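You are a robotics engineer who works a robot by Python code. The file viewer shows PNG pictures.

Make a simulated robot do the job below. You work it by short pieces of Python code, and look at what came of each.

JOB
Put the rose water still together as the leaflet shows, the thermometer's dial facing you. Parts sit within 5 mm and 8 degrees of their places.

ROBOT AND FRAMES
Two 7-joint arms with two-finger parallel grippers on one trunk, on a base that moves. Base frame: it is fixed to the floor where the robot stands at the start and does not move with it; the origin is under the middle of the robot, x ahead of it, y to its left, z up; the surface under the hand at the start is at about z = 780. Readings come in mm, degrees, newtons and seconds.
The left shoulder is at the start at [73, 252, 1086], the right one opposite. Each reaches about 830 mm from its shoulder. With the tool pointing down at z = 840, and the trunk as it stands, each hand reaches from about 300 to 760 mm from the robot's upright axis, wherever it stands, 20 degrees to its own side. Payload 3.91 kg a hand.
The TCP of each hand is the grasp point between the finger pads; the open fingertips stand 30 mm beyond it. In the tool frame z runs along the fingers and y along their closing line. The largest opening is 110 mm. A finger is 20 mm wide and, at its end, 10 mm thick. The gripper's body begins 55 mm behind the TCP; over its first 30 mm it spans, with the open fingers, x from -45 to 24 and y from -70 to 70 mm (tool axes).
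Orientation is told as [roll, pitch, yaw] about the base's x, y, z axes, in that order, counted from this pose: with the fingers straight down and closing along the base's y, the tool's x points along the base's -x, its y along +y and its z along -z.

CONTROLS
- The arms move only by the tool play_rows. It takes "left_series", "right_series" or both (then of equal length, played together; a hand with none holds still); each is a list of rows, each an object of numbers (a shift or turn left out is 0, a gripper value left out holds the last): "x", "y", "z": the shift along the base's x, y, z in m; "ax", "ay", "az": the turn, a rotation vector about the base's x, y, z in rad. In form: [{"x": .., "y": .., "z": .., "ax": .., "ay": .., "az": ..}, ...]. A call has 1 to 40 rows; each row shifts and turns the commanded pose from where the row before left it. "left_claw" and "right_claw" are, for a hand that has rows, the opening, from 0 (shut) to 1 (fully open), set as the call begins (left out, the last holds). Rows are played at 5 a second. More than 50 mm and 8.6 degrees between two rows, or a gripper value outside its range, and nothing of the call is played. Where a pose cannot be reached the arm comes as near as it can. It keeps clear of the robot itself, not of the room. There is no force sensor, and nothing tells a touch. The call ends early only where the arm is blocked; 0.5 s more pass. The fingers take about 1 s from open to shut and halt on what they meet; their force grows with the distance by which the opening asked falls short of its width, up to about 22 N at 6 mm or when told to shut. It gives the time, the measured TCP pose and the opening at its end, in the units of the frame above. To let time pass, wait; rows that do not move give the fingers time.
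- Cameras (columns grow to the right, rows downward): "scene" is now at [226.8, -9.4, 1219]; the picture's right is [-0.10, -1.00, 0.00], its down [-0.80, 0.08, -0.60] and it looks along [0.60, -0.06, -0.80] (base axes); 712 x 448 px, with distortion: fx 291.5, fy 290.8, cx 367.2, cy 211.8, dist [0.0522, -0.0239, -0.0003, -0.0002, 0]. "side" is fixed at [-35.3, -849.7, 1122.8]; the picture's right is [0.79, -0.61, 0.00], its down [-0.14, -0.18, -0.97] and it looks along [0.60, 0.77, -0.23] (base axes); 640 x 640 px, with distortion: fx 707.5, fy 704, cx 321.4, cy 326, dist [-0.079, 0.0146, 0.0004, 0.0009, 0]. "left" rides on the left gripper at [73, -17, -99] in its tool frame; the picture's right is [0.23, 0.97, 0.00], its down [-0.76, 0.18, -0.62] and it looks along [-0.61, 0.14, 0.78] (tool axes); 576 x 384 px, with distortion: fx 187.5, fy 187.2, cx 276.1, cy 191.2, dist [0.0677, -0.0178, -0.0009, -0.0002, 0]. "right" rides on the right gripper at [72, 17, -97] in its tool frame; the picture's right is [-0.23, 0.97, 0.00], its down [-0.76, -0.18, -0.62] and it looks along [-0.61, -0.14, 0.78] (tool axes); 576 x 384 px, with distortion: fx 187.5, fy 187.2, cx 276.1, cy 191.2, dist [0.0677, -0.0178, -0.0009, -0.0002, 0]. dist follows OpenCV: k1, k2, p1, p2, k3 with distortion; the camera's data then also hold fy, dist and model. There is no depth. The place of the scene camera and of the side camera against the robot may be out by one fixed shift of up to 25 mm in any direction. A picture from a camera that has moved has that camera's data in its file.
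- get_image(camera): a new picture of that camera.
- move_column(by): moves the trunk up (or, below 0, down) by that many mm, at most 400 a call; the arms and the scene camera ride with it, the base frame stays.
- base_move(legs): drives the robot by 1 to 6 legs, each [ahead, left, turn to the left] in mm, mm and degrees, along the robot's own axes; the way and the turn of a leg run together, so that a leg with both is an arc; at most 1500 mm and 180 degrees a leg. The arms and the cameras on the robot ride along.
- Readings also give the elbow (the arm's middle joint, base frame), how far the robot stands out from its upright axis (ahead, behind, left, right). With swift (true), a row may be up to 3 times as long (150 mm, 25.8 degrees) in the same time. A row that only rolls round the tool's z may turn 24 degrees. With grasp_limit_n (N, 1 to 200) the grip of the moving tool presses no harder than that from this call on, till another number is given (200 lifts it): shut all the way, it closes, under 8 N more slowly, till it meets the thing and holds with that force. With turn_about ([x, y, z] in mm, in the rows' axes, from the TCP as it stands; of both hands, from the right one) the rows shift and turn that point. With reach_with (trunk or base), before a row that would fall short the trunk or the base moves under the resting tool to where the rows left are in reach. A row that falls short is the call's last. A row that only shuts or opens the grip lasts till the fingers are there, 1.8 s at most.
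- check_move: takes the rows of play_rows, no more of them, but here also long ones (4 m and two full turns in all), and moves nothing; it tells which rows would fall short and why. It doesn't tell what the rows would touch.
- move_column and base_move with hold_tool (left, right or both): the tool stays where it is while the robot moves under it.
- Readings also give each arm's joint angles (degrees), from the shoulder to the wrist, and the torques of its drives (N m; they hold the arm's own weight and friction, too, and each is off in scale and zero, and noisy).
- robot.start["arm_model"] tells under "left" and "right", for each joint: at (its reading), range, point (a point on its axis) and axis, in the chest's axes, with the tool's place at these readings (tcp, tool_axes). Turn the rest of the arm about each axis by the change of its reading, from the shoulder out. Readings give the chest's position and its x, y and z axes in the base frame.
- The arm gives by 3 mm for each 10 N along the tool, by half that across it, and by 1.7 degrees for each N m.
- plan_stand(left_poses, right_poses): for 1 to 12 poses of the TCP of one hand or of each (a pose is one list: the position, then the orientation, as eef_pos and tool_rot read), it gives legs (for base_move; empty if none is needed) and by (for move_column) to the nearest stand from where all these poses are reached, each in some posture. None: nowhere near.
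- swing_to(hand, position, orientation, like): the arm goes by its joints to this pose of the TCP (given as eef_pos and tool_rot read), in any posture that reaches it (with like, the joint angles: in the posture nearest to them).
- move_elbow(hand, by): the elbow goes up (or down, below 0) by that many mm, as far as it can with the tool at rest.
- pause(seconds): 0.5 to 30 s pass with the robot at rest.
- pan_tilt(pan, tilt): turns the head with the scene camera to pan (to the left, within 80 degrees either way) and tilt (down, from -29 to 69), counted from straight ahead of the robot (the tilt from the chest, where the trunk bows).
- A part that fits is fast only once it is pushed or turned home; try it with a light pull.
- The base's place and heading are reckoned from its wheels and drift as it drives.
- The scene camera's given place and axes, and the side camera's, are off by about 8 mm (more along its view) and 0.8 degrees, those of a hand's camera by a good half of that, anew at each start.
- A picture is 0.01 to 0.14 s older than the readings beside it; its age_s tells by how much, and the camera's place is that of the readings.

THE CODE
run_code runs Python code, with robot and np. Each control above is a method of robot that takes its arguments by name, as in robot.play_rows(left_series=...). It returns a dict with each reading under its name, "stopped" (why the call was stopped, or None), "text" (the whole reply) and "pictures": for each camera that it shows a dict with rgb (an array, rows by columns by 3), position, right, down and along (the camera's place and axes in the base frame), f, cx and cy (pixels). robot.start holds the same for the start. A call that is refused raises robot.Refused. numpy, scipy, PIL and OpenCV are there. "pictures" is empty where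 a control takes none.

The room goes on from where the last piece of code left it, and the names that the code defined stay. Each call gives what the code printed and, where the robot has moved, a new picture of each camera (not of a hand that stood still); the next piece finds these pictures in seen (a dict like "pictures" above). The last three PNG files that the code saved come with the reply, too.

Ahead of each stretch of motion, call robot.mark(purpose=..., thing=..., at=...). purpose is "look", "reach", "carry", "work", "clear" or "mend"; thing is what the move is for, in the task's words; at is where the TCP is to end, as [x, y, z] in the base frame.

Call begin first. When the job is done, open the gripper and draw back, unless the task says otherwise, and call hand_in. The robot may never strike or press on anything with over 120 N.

Request:
begin()

```text
The code runs in /workdir/runs/start0.
time_s: 0.0
left_eef_pos: [413.5, 127.8, 1059.9]
left_tool_rot: [-0.1, 0.0, 0.0]
left_grip_width: 109.8
left_joint angles: [123.1, 31.1, -62.3, 114.5, 105.0, -115.2, 87.4]
left_joint torques: [16.02, 2.93, 5.7, 1.18, -0.06, 0.06, -0.05]
left_elbow: [374.3, 401.3, 1111.9]
right_eef_pos: [423.2, -299.1, 1117.0]
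right_tool_rot: [0.0, 0.0, 0.1]
right_grip_width: 109.9
right_joint angles: [12.4, 134.1, 36.8, 109.8, 132.5, -85.6, 39.6]
right_joint torques: [13.35, 4.7, 7.34, -5.45, -0.03, -0.03, -0.01]
right_elbow: [173.5, -478.2, 1310.4]
trunk travel left (down, up): [-350.0, 164.0]
robot x, y, heading: [-0.9, 1.8, 0.0]
stands out: [476.0, 306.0, 474.0, 560.0]
chest position: [56.7, 0.4, 1095.4]
chest axes: [[0.8595, 0.0, -0.5112], [0.0, 1.0, 0.0], [0.5112, 0.0, 0.8595]]
head pan, tilt: [-5.6, 53.0]
at 0 s; pictures: scene, right, left, side
```

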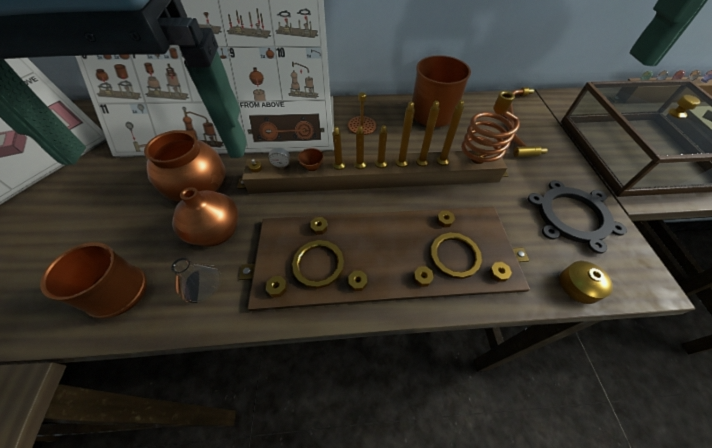

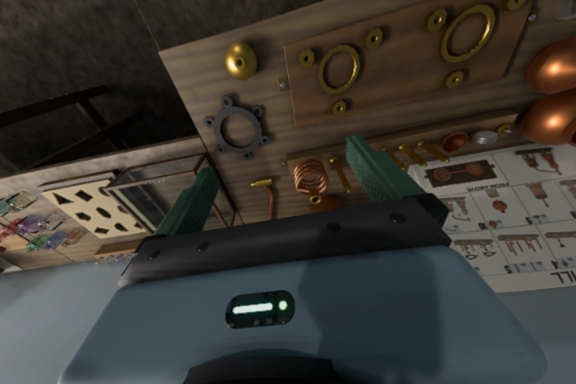

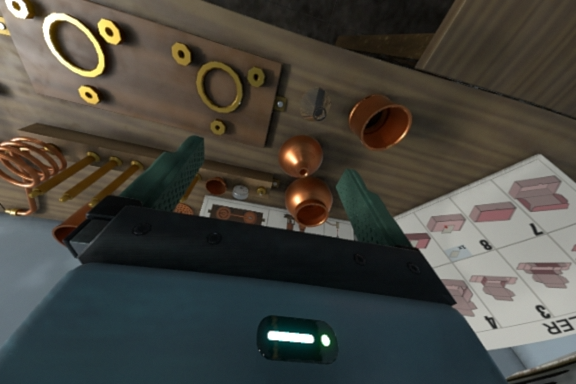

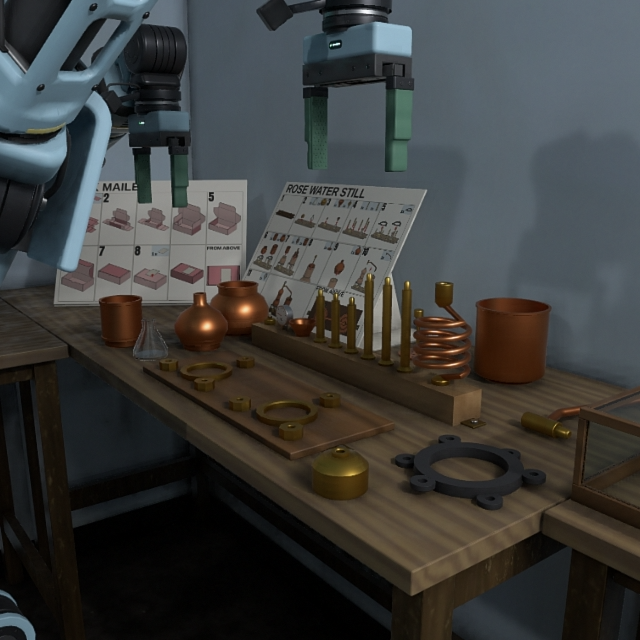

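```python
import numpy as np, cv2
from PIL import Image
S=robot.start
print(S.keys())
for k,v in S['pictures'].items():
    print(k,{a:(b if a!='rgb' else b.shape) for a,b in v.items()})
print(S['arm_model'])
def crop(p,box,s,name):
    im=Image.fromarray(p['rgb'] if isinstance(p,dict) else p).crop(box)
    im=im.resize((int(im.width*s),int(im.height*s)),Image.LANCZOS)
    im.save(name)
P=S['pictures']
crop(P['scene'],(60,0,360,170),4,'a.png')
crop(P['side'],(230,170,450,370),5,'b.png')
crop(P['scene'],(0,0,712,448),2.2,'c.png')
```

```text
dict_keys(['stopped', 'text', 'time_s', 'left_eef_pos', 'left_tool_rot', 'left_grip_width', 'left_joint angles', 'left_joint torques', 'left_elbow', 'right_eef_pos', 'right_tool_rot', 'right_grip_width', 'right_joint angles', 'right_joint torques', 'right_elbow', 'trunk travel left (down, up)', 'robot x, y, heading', 'stands out', 'chest position', 'chest axes', 'head pan, tilt', 'pictures', 'arm_model'])
scene {'position': array([ 226.8,   -9.4, 1219. ]), 'right': array([-0.0978, -0.9952,  0.    ]), 'down': array([-0.7951,  0.0782, -0.6014]), 'along': array([ 0.5985, -0.0588, -0.7989]), 'f': 291.5, 'cx': 367.2, 'cy': 211.8, 'fy': 290.8, 'dist': array([ 0.0522, -0.0239, -0.0003, -0.0002,  0.    ]), 'model': 'radial', 'age_s': 0.115, 'rgb': (448, 712, 3)}
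right {'position': array([ 352.8, -283.9, 1214. ]), 'right': array([ 2.279e-01,  9.737e-01, -4.000e-04]), 'down': array([ 0.7606, -0.1777,  0.6244]), 'along': array([ 0.6079, -0.1426, -0.7811]), 'f': 187.5, 'cx': 276.1, 'cy': 191.2, 'fy': 187.2, 'dist': array([ 0.0677, -0.0178, -0.0009, -0.0002,  0.    ]), 'model': 'radial', 'age_s': 0.114, 'rgb': (384, 576, 3)}
left {'position': array([ 338.3,  110.9, 1158.4]), 'right': array([-2.270e-01,  9.739e-01,  5.000e-04]), 'down': array([0.7619, 0.1774, 0.6229]), 'along': array([ 0.6066,  0.1417, -0.7823]), 'f': 187.5, 'cx': 276.1, 'cy': 191.2, 'fy': 187.2, 'dist': array([ 0.0677, -0.0178, -0.0009, -0.0002,  0.    ]), 'model': 'radial', 'age_s': 0.13, 'rgb': (384, 576, 3)}
side {'position': array([ -35.3, -849.7, 1122.8]), 'right': array([ 0.789 , -0.6144,  0.    ]), 'down': array([-0.1433, -0.184 , -0.9724]), 'along': array([ 0.5975,  0.7672, -0.2332]), 'f': 707.5, 'cx': 321.4, 'cy': 326.0, 'fy': 704.0, 'dist': array([-0.079 ,  0.0146,  0.0004,  0.0009,  0.    ]), 'model': 'radial', 'age_s': 0.11, 'rgb': (640, 640, 3)}
{'left': {'at': [123.15, 31.06, -62.28, 114.53, 104.97, -115.17, 87.36], 'range': [[-66.0, 170.0], [-23.0, 147.0], [-147.0, 147.0], [2.0, 144.0], [-164.0, 164.0], [-115.0, 115.0], [-172.0, 172.0]], 'point': [[20.0, 182.0, 0.0], [20.0, 252.0, 0.0], [91.6, 303.5, 46.8], [262.5, 401.0, 175.1], [265.9, 316.7, 233.8], [228.0, 127.9, 314.7], [256.1, 127.9, 267.4]], 'axis': [[0.0, -1.0, 0.0], [-0.5468, 0.0, 0.8373], [-0.7172, -0.5159, -0.4684], [0.685, -0.3985, -0.6099], [0.1813, 0.9041, -0.387], [-0.8586, -0.0463, -0.5105], [-0.511, 0.0001, 0.8596]], 'slides': [False, False, False, False, False, False, False], 'tcp': [325.1, 127.8, 151.4], 'tool_axes': [[-0.8596, -0.0003, -0.511], [-0.0002, 1.0, -0.0002], [0.511, -0.0001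, -0.8596]]}, 'right': {'at': [12.42, 134.06, 36.8, 109.81, 132.52, -85.61, 39.59], 'range': [[-66.0, 170.0], [-23.0, 147.0], [-147.0, 147.0], [2.0, 144.0], [-164.0, 164.0], [-115.0, 115.0], [-172.0, 172.0]], 'point': [[20.0, -182.0, 0.0], [20.0, -252.0, 0.0], [5.1, -323.8, 67.8], [-9.1, -478.7, 243.8], [62.4, -432.3, 301.2], [208.5, -299.5, 369.6], [236.7, -299.5, 322.3]], 'axis': [[0.0, -1.0, 0.0], [-0.9766, 0.0, -0.2151], [-0.1496, -0.7187, 0.6791], [-0.7088, 0.5568, 0.4331], [0.6992, 0.6355, 0.3275], [0.5475, -0.7706, 0.3262], [0.5118, 0.0, -0.8591]], 'slides': [False, False, False, False, False, False, False], 'tcp': [305.8, -299.5, 206.4], 'tool_axes': [[-0.8591, -0.0001, -0.5118], [-0.0001, 1.0, 0.0], [0.5118, 0.0, -0.8591]]}}
at 0 s; pictures: a.png, b.png, c.png
```

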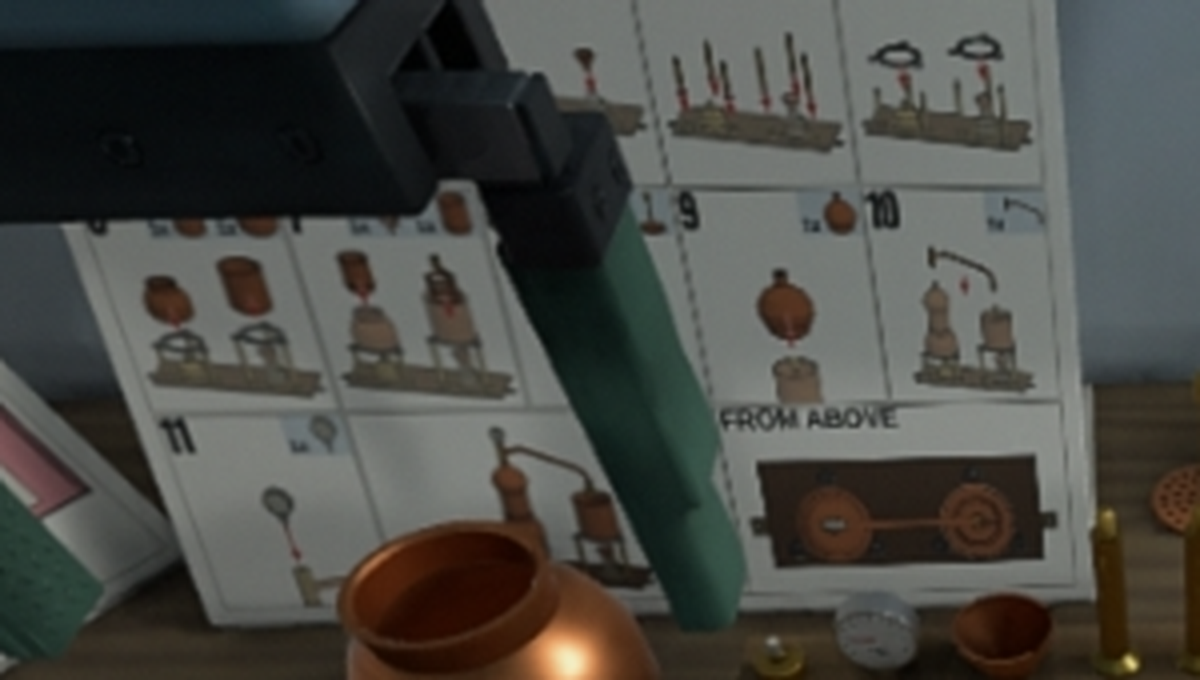

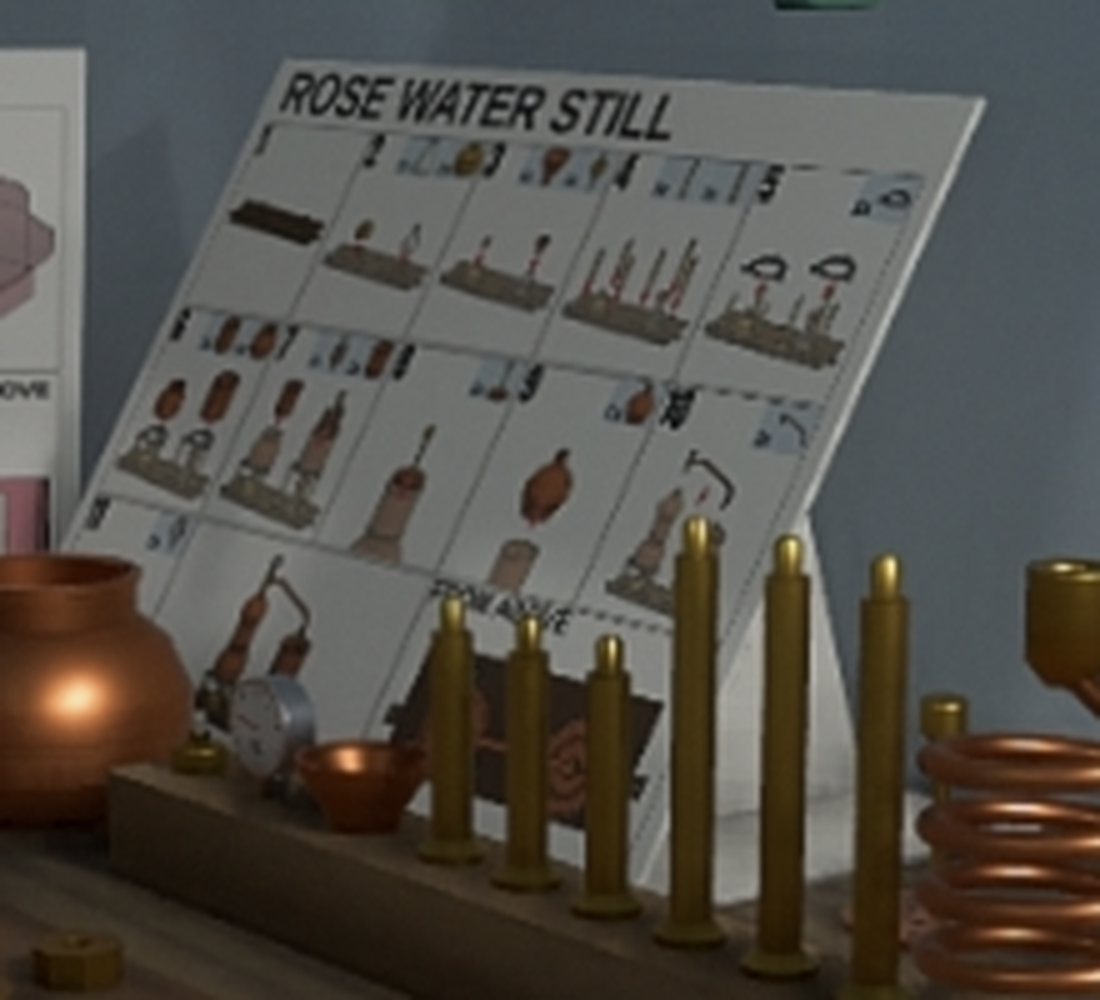

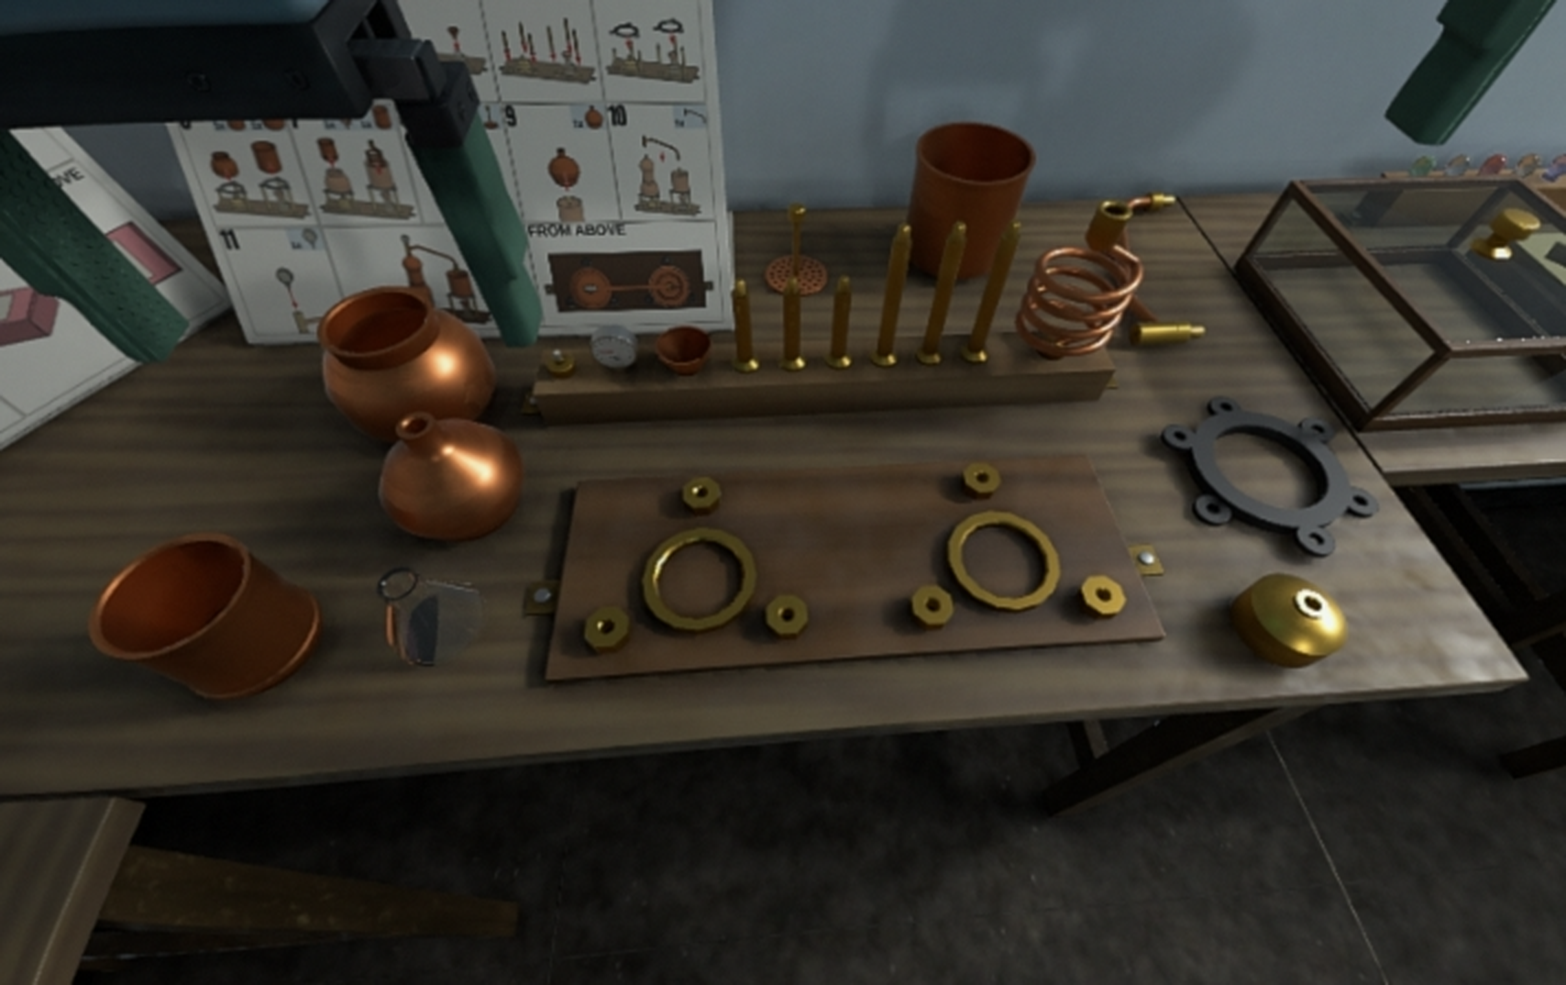

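```python
from scipy.spatial.transform import Rotation as Rot
def KD(p):
    return np.array([[p['f'],0,p['cx']],[0,p.get('fy',p['f']),p['cy']],[0,0,1.]]), np.array(p.get('dist',np.zeros(5)),float)
def RM(p): return np.array([p['right'],p['down'],p['along']],float)
def ray(p,uv):
    K,D=KD(p)
    uv=np.array(uv,float).reshape(-1,1,2)
    n=cv2.undistortPointsIter(uv,K,D,None,None,(3,50,1e-9)).reshape(-1,2)
    d=np.c_[n,np.ones(len(n))]@RM(p)
    return d/np.linalg.norm(d,axis=1,keepdims=True)
def onz(p,uv,z):
    d=ray(p,uv); o=np.array(p['position'],float)
    r=o+d*((z-o[2])/d[:,2])[:,None]
    return r[0] if np.ndim(uv)==1 else r
def proj(p,X):
    K,D=KD(p); X=np.array(X,float); one=X.ndim==1
    Xc=(X.reshape(-1,3)-p['position'])@RM(p).T
    x=Xc[:,0]/Xc[:,2]; y=Xc[:,1]/Xc[:,2]; r2=x*x+y*y
    k=1+D[0]*r2+D[1]*r2**2+D[4]*r2**3
    xd=x*k+2*D[2]*x*y+D[3]*(r2+2*x*x); yd=y*k+D[2]*(r2+2*y*y)+2*D[3]*x*y
    uv=np.c_[K[0,0]*xd+K[0,2],K[1,1]*yd+K[1,2]]
    return uv[0] if one else uv
def tri(obs):
    A=np.zeros((3,3));b=np.zeros(3)
    for p,uv in obs:
        d=ray(p,uv)[0];M=np.eye(3)-np.outer(d,d);A+=M;b+=M@p['position']
    X=np.linalg.solve(A,b)
    return X,[np.round(proj(p,X)-uv,1) for p,uv in obs]
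np.set_printoptions(precision=1,suppress=True,linewidth=150)
def gcrop(p,box,s,name,pts=None,step=10,gamma=1.0):
    rgb=p['rgb'] if isinstance(p,dict) else p
    x0,y0,x1,y1=[int(v) for v in box]
    im=np.array(Image.fromarray(rgb).crop((x0,y0,x1,y1)).resize((int((x1-x0)*s),int((y1-y0)*s)),Image.BICUBIC))
    if gamma!=1: im=(255*(im/255.)**gamma).astype(np.uint8)
    im=np.ascontiguousarray(im)
    if step:
        for u in range((x0//step+1)*step,x1,step):
            X=int((u-x0+.5)*s); cv2.line(im,(X,0),(X,8),(255,255,0),1); cv2.putText(im,str(u),(X-12,20),0,.35,(255,255,0),1)
        for v in range((y0//step+1)*step,y1,step):
            Y=int((v-y0+.5)*s); cv2.line(im,(0,Y),(8,Y),(255,255,0),1); cv2.putText(im,str(v),(10,Y+4),0,.35,(255,255,0),1)
    if pts is not None:
        for u,v in np.array(pts).reshape(-1,2):
            if abs(u)<5000 and abs(v)<5000: cv2.circle(im,(int((u-x0+.5)*s),int((v-y0+.5)*s)),1,(0,255,0),-1)
    if name: Image.fromarray(im).save(name)
    return im
r=robot.get_image(camera='scene'); print(r.keys(), r['pictures'].keys())
def avg(cam,n=6):
    ps=[robot.get_image(camera=cam)['pictures'][cam] for i in range(n)]
    p=dict(ps[-1]); p['rgb']=np.mean([q['rgb'] for q in ps],0).round().astype(np.uint8); return p
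P0={c:avg(c) for c in ['scene','side','left','right']}
print(robot.get_image(camera='scene')['text'])
Image.fromarray(P0['right']['rgb'][::-1,::-1]).resize((1728,1152),Image.LANCZOS).save('a.png')
Image.fromarray(P0['left']['rgb'][::-1,::-1]).resize((1728,1152),Image.LANCZOS).save('b.png')
gcrop(P0['side'],(80,250,640,530),3,'c.png',step=20,gamma=.7)
```

```text
dict_keys(['stopped', 'text', 'taken', 'pictures']) dict_keys(['scene'])
taken
at 0 s; pictures: a.png, b.png, c.png
```

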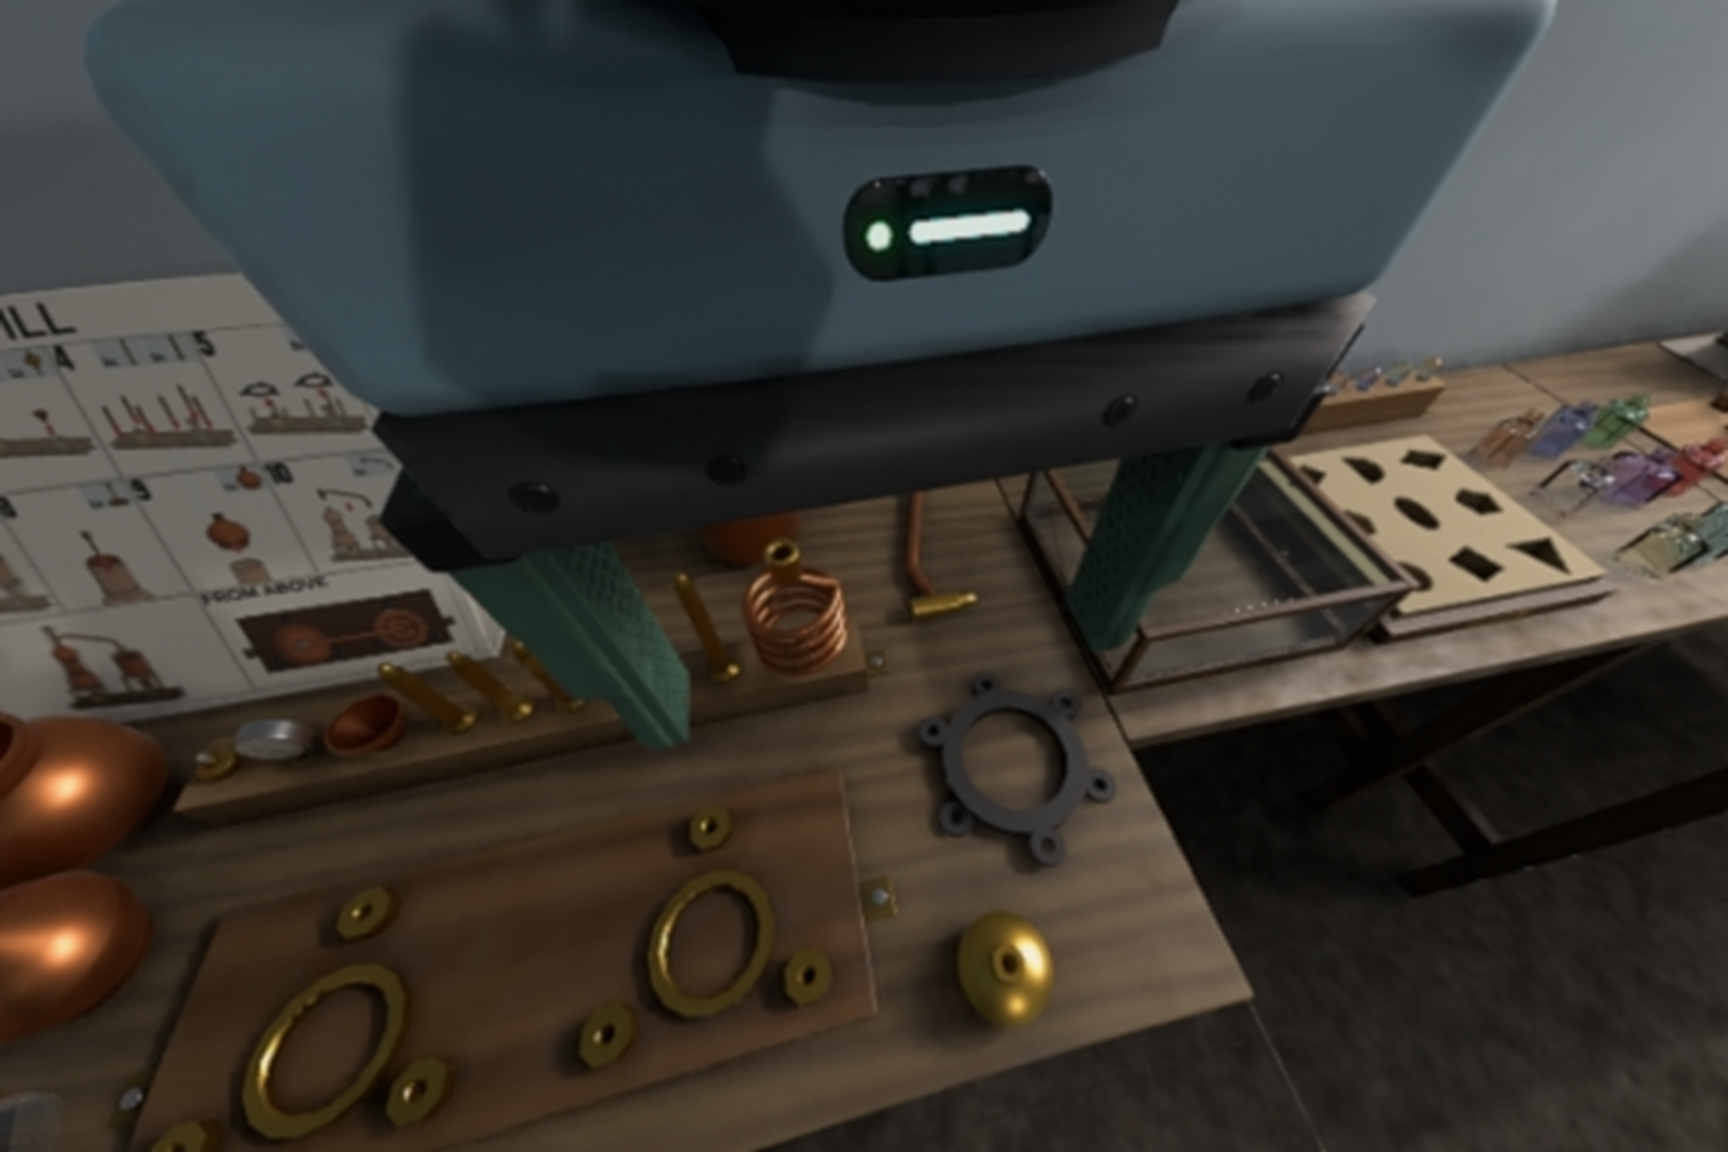

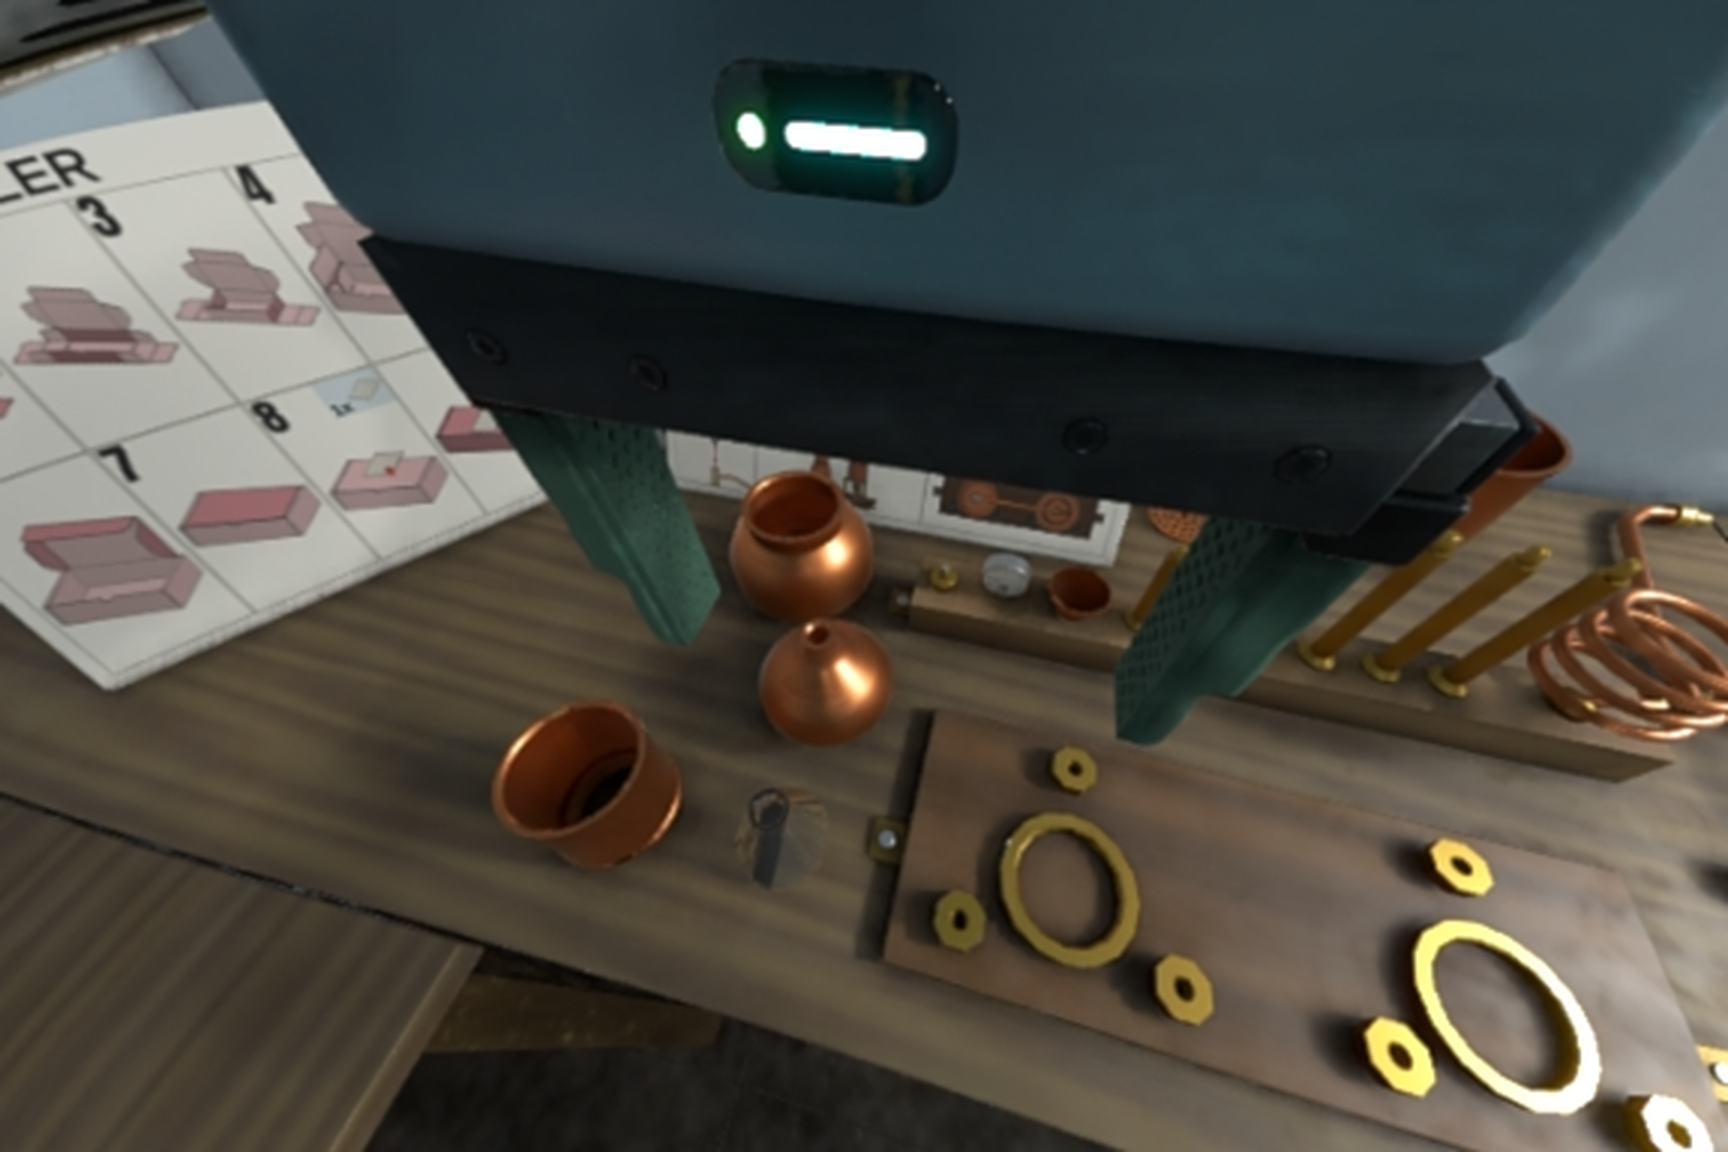

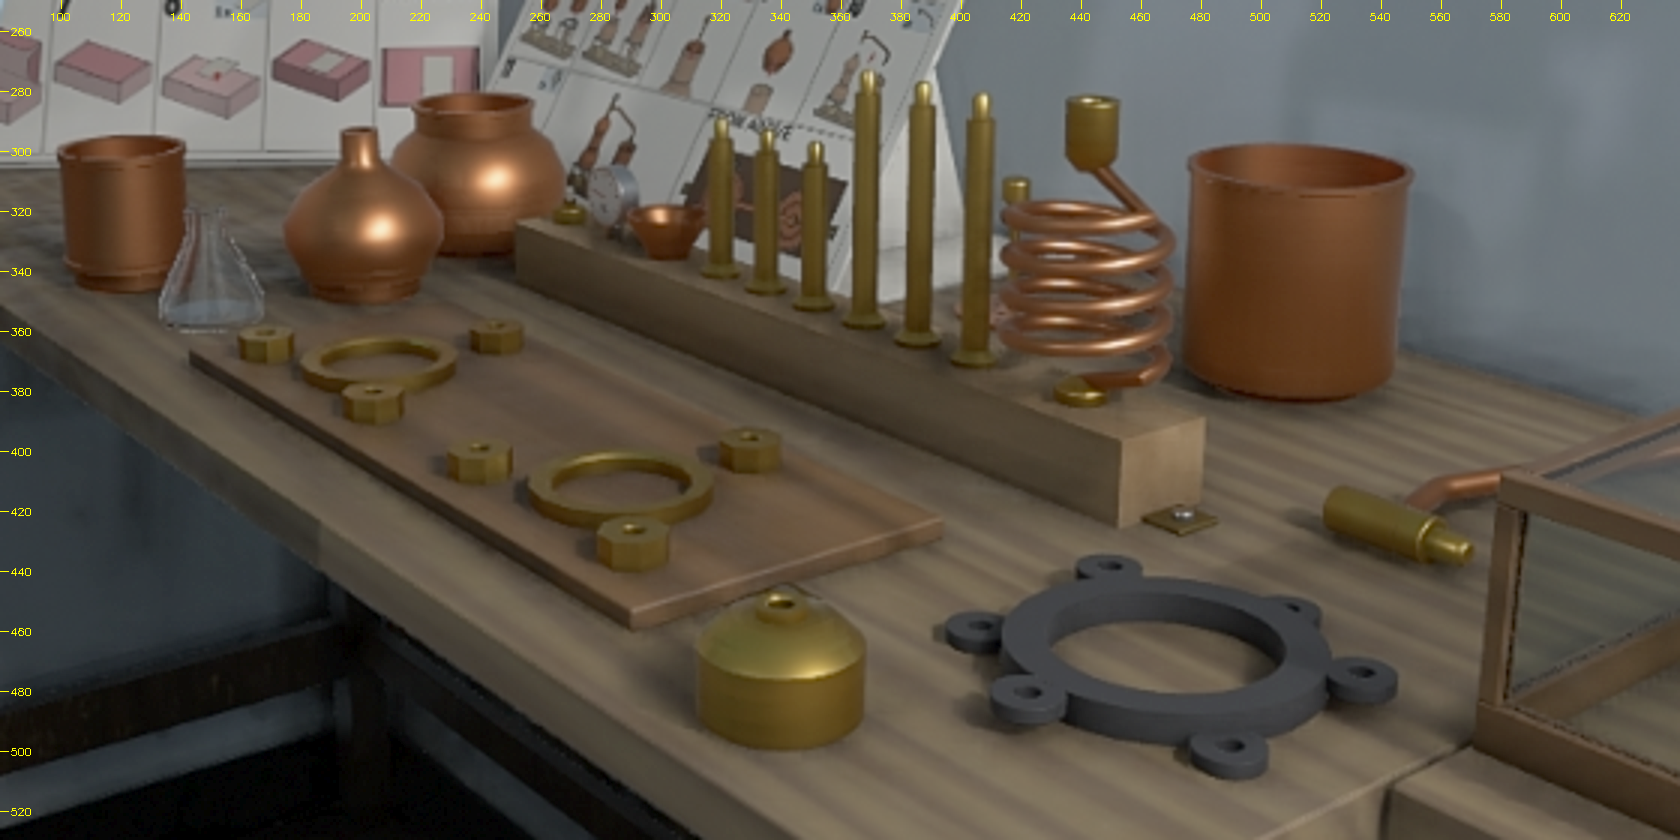

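```python
gcrop(P0['scene'],(230,190,400,320),8,'a.png',gamma=.7)
gcrop(P0['scene'],(400,170,640,320),6,'b.png',gamma=.7)
gcrop(P0['scene'],(230,50,560,200),5,'c.png',gamma=.7)
```

```text
at 0 s; pictures: a.png, b.png, c.png
```

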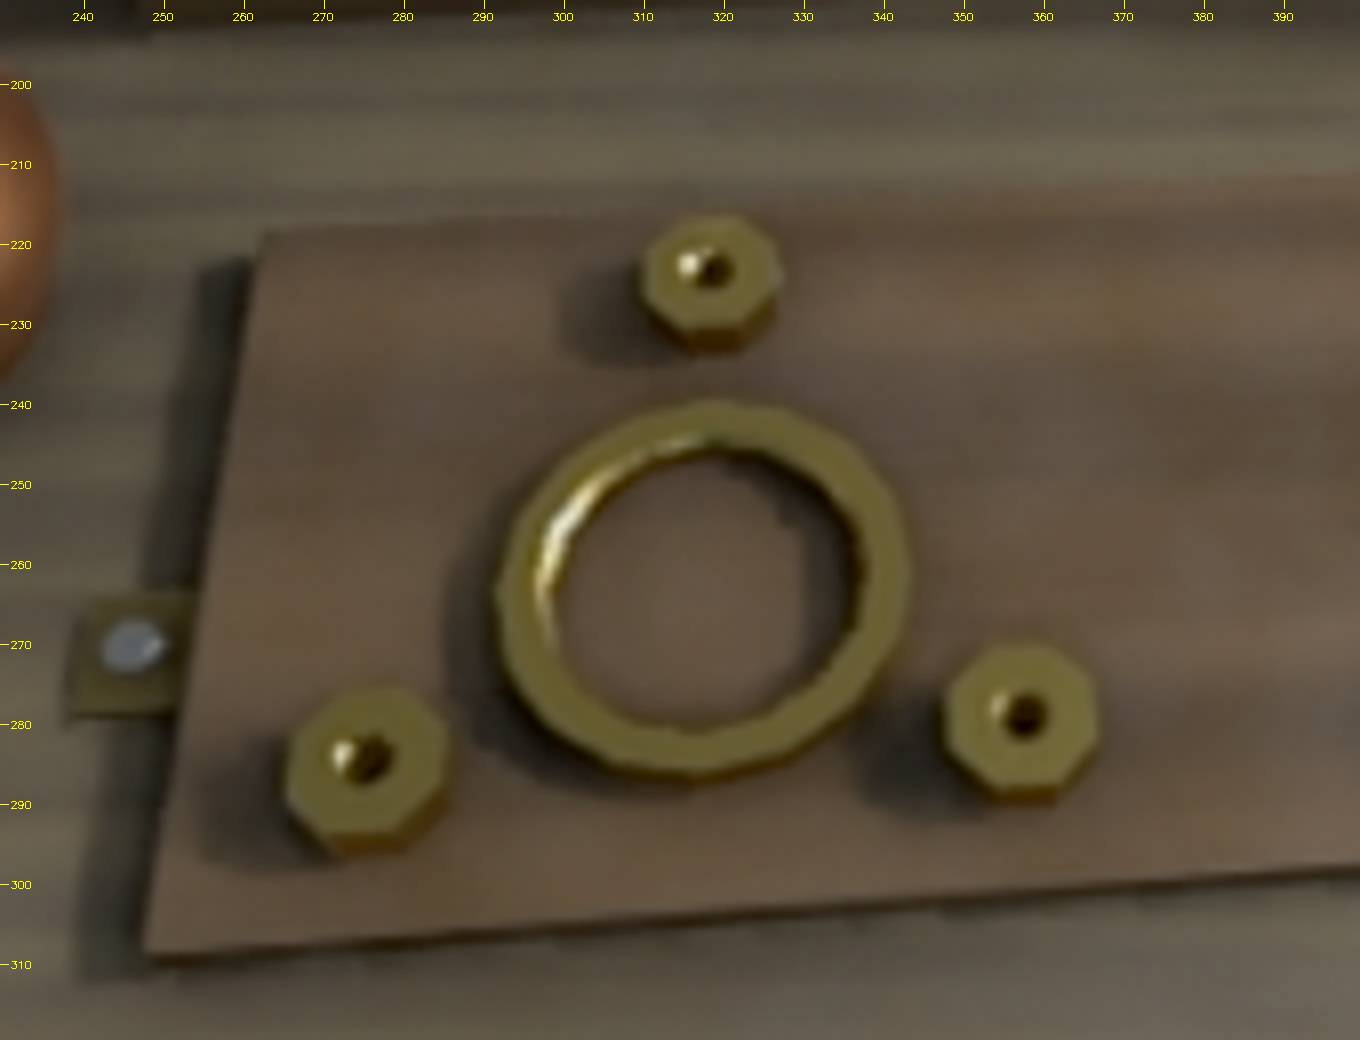

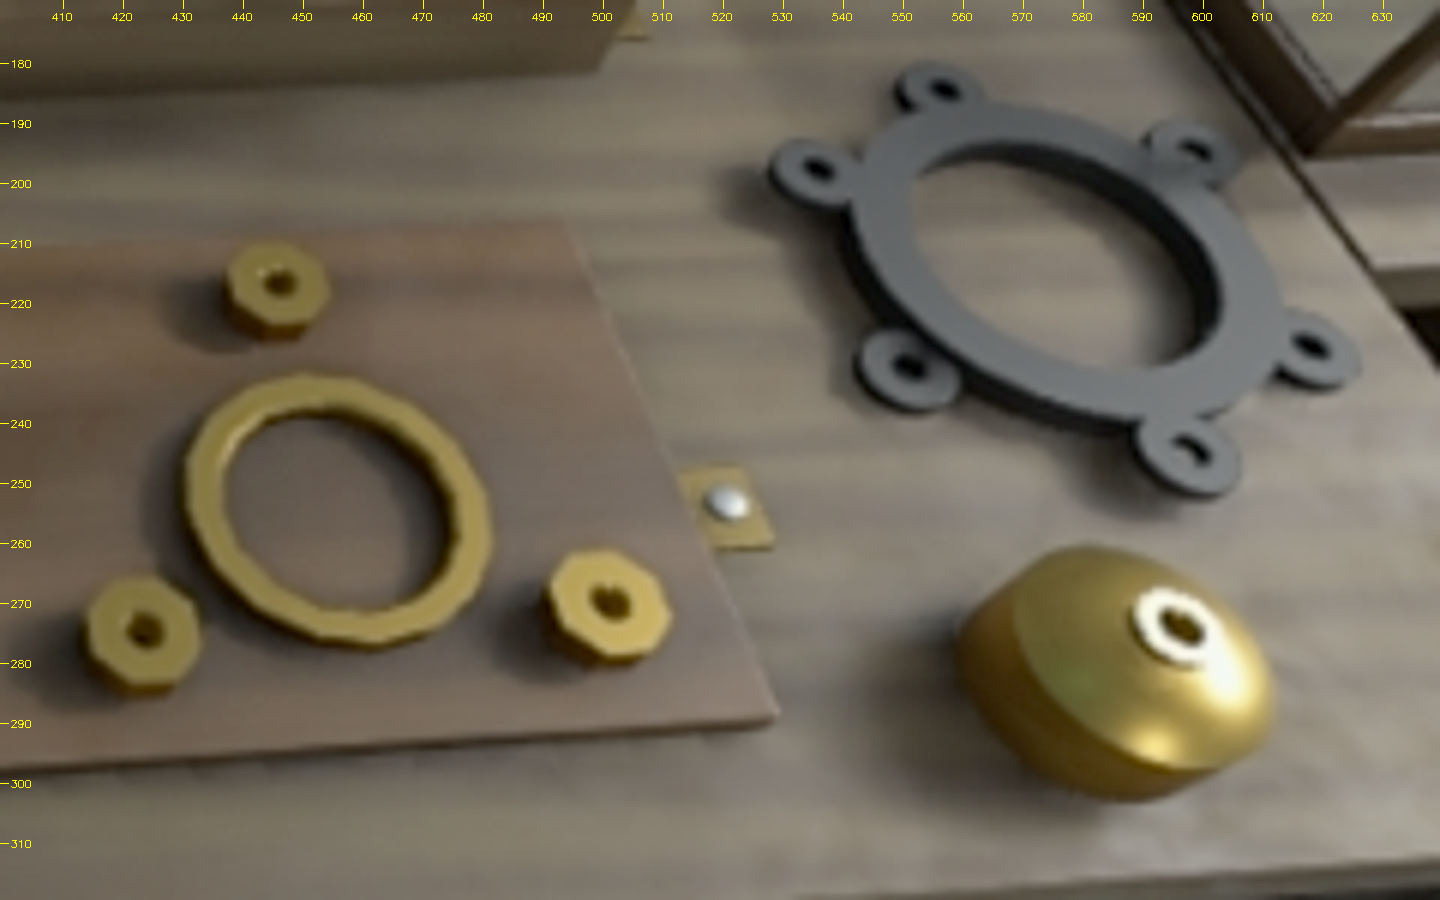

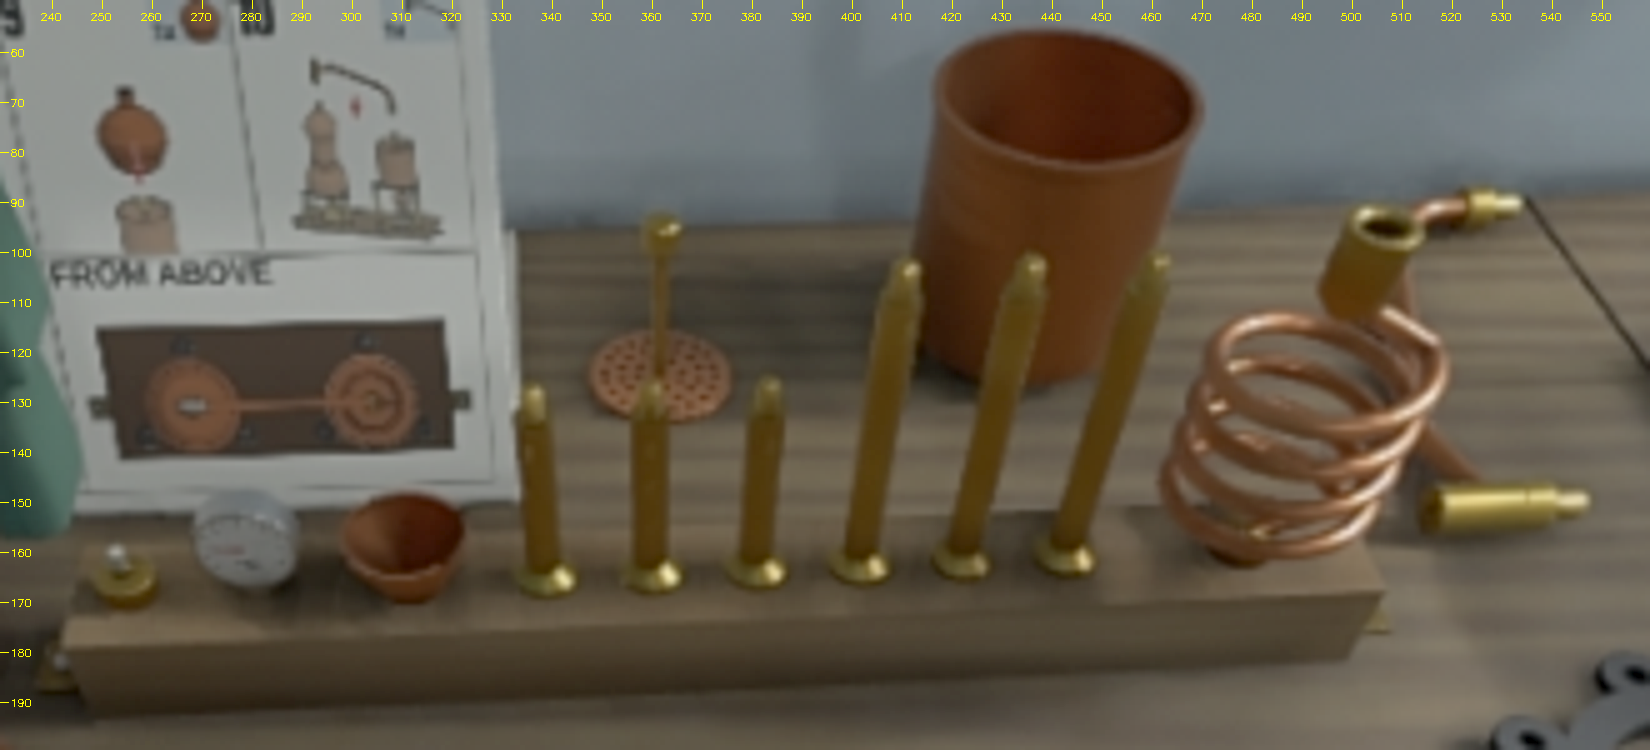

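```python
gcrop(P0['right'],(190,0,540,210),5,'a.png',gamma=.7)
gcrop(P0['left'],(0,0,340,230),5,'b.png',gamma=.7)
gcrop(P0['side'],(130,330,410,470),6,'c.png',gamma=.7)
```

```text
at 0 s; pictures: a.png, b.png, c.png
```

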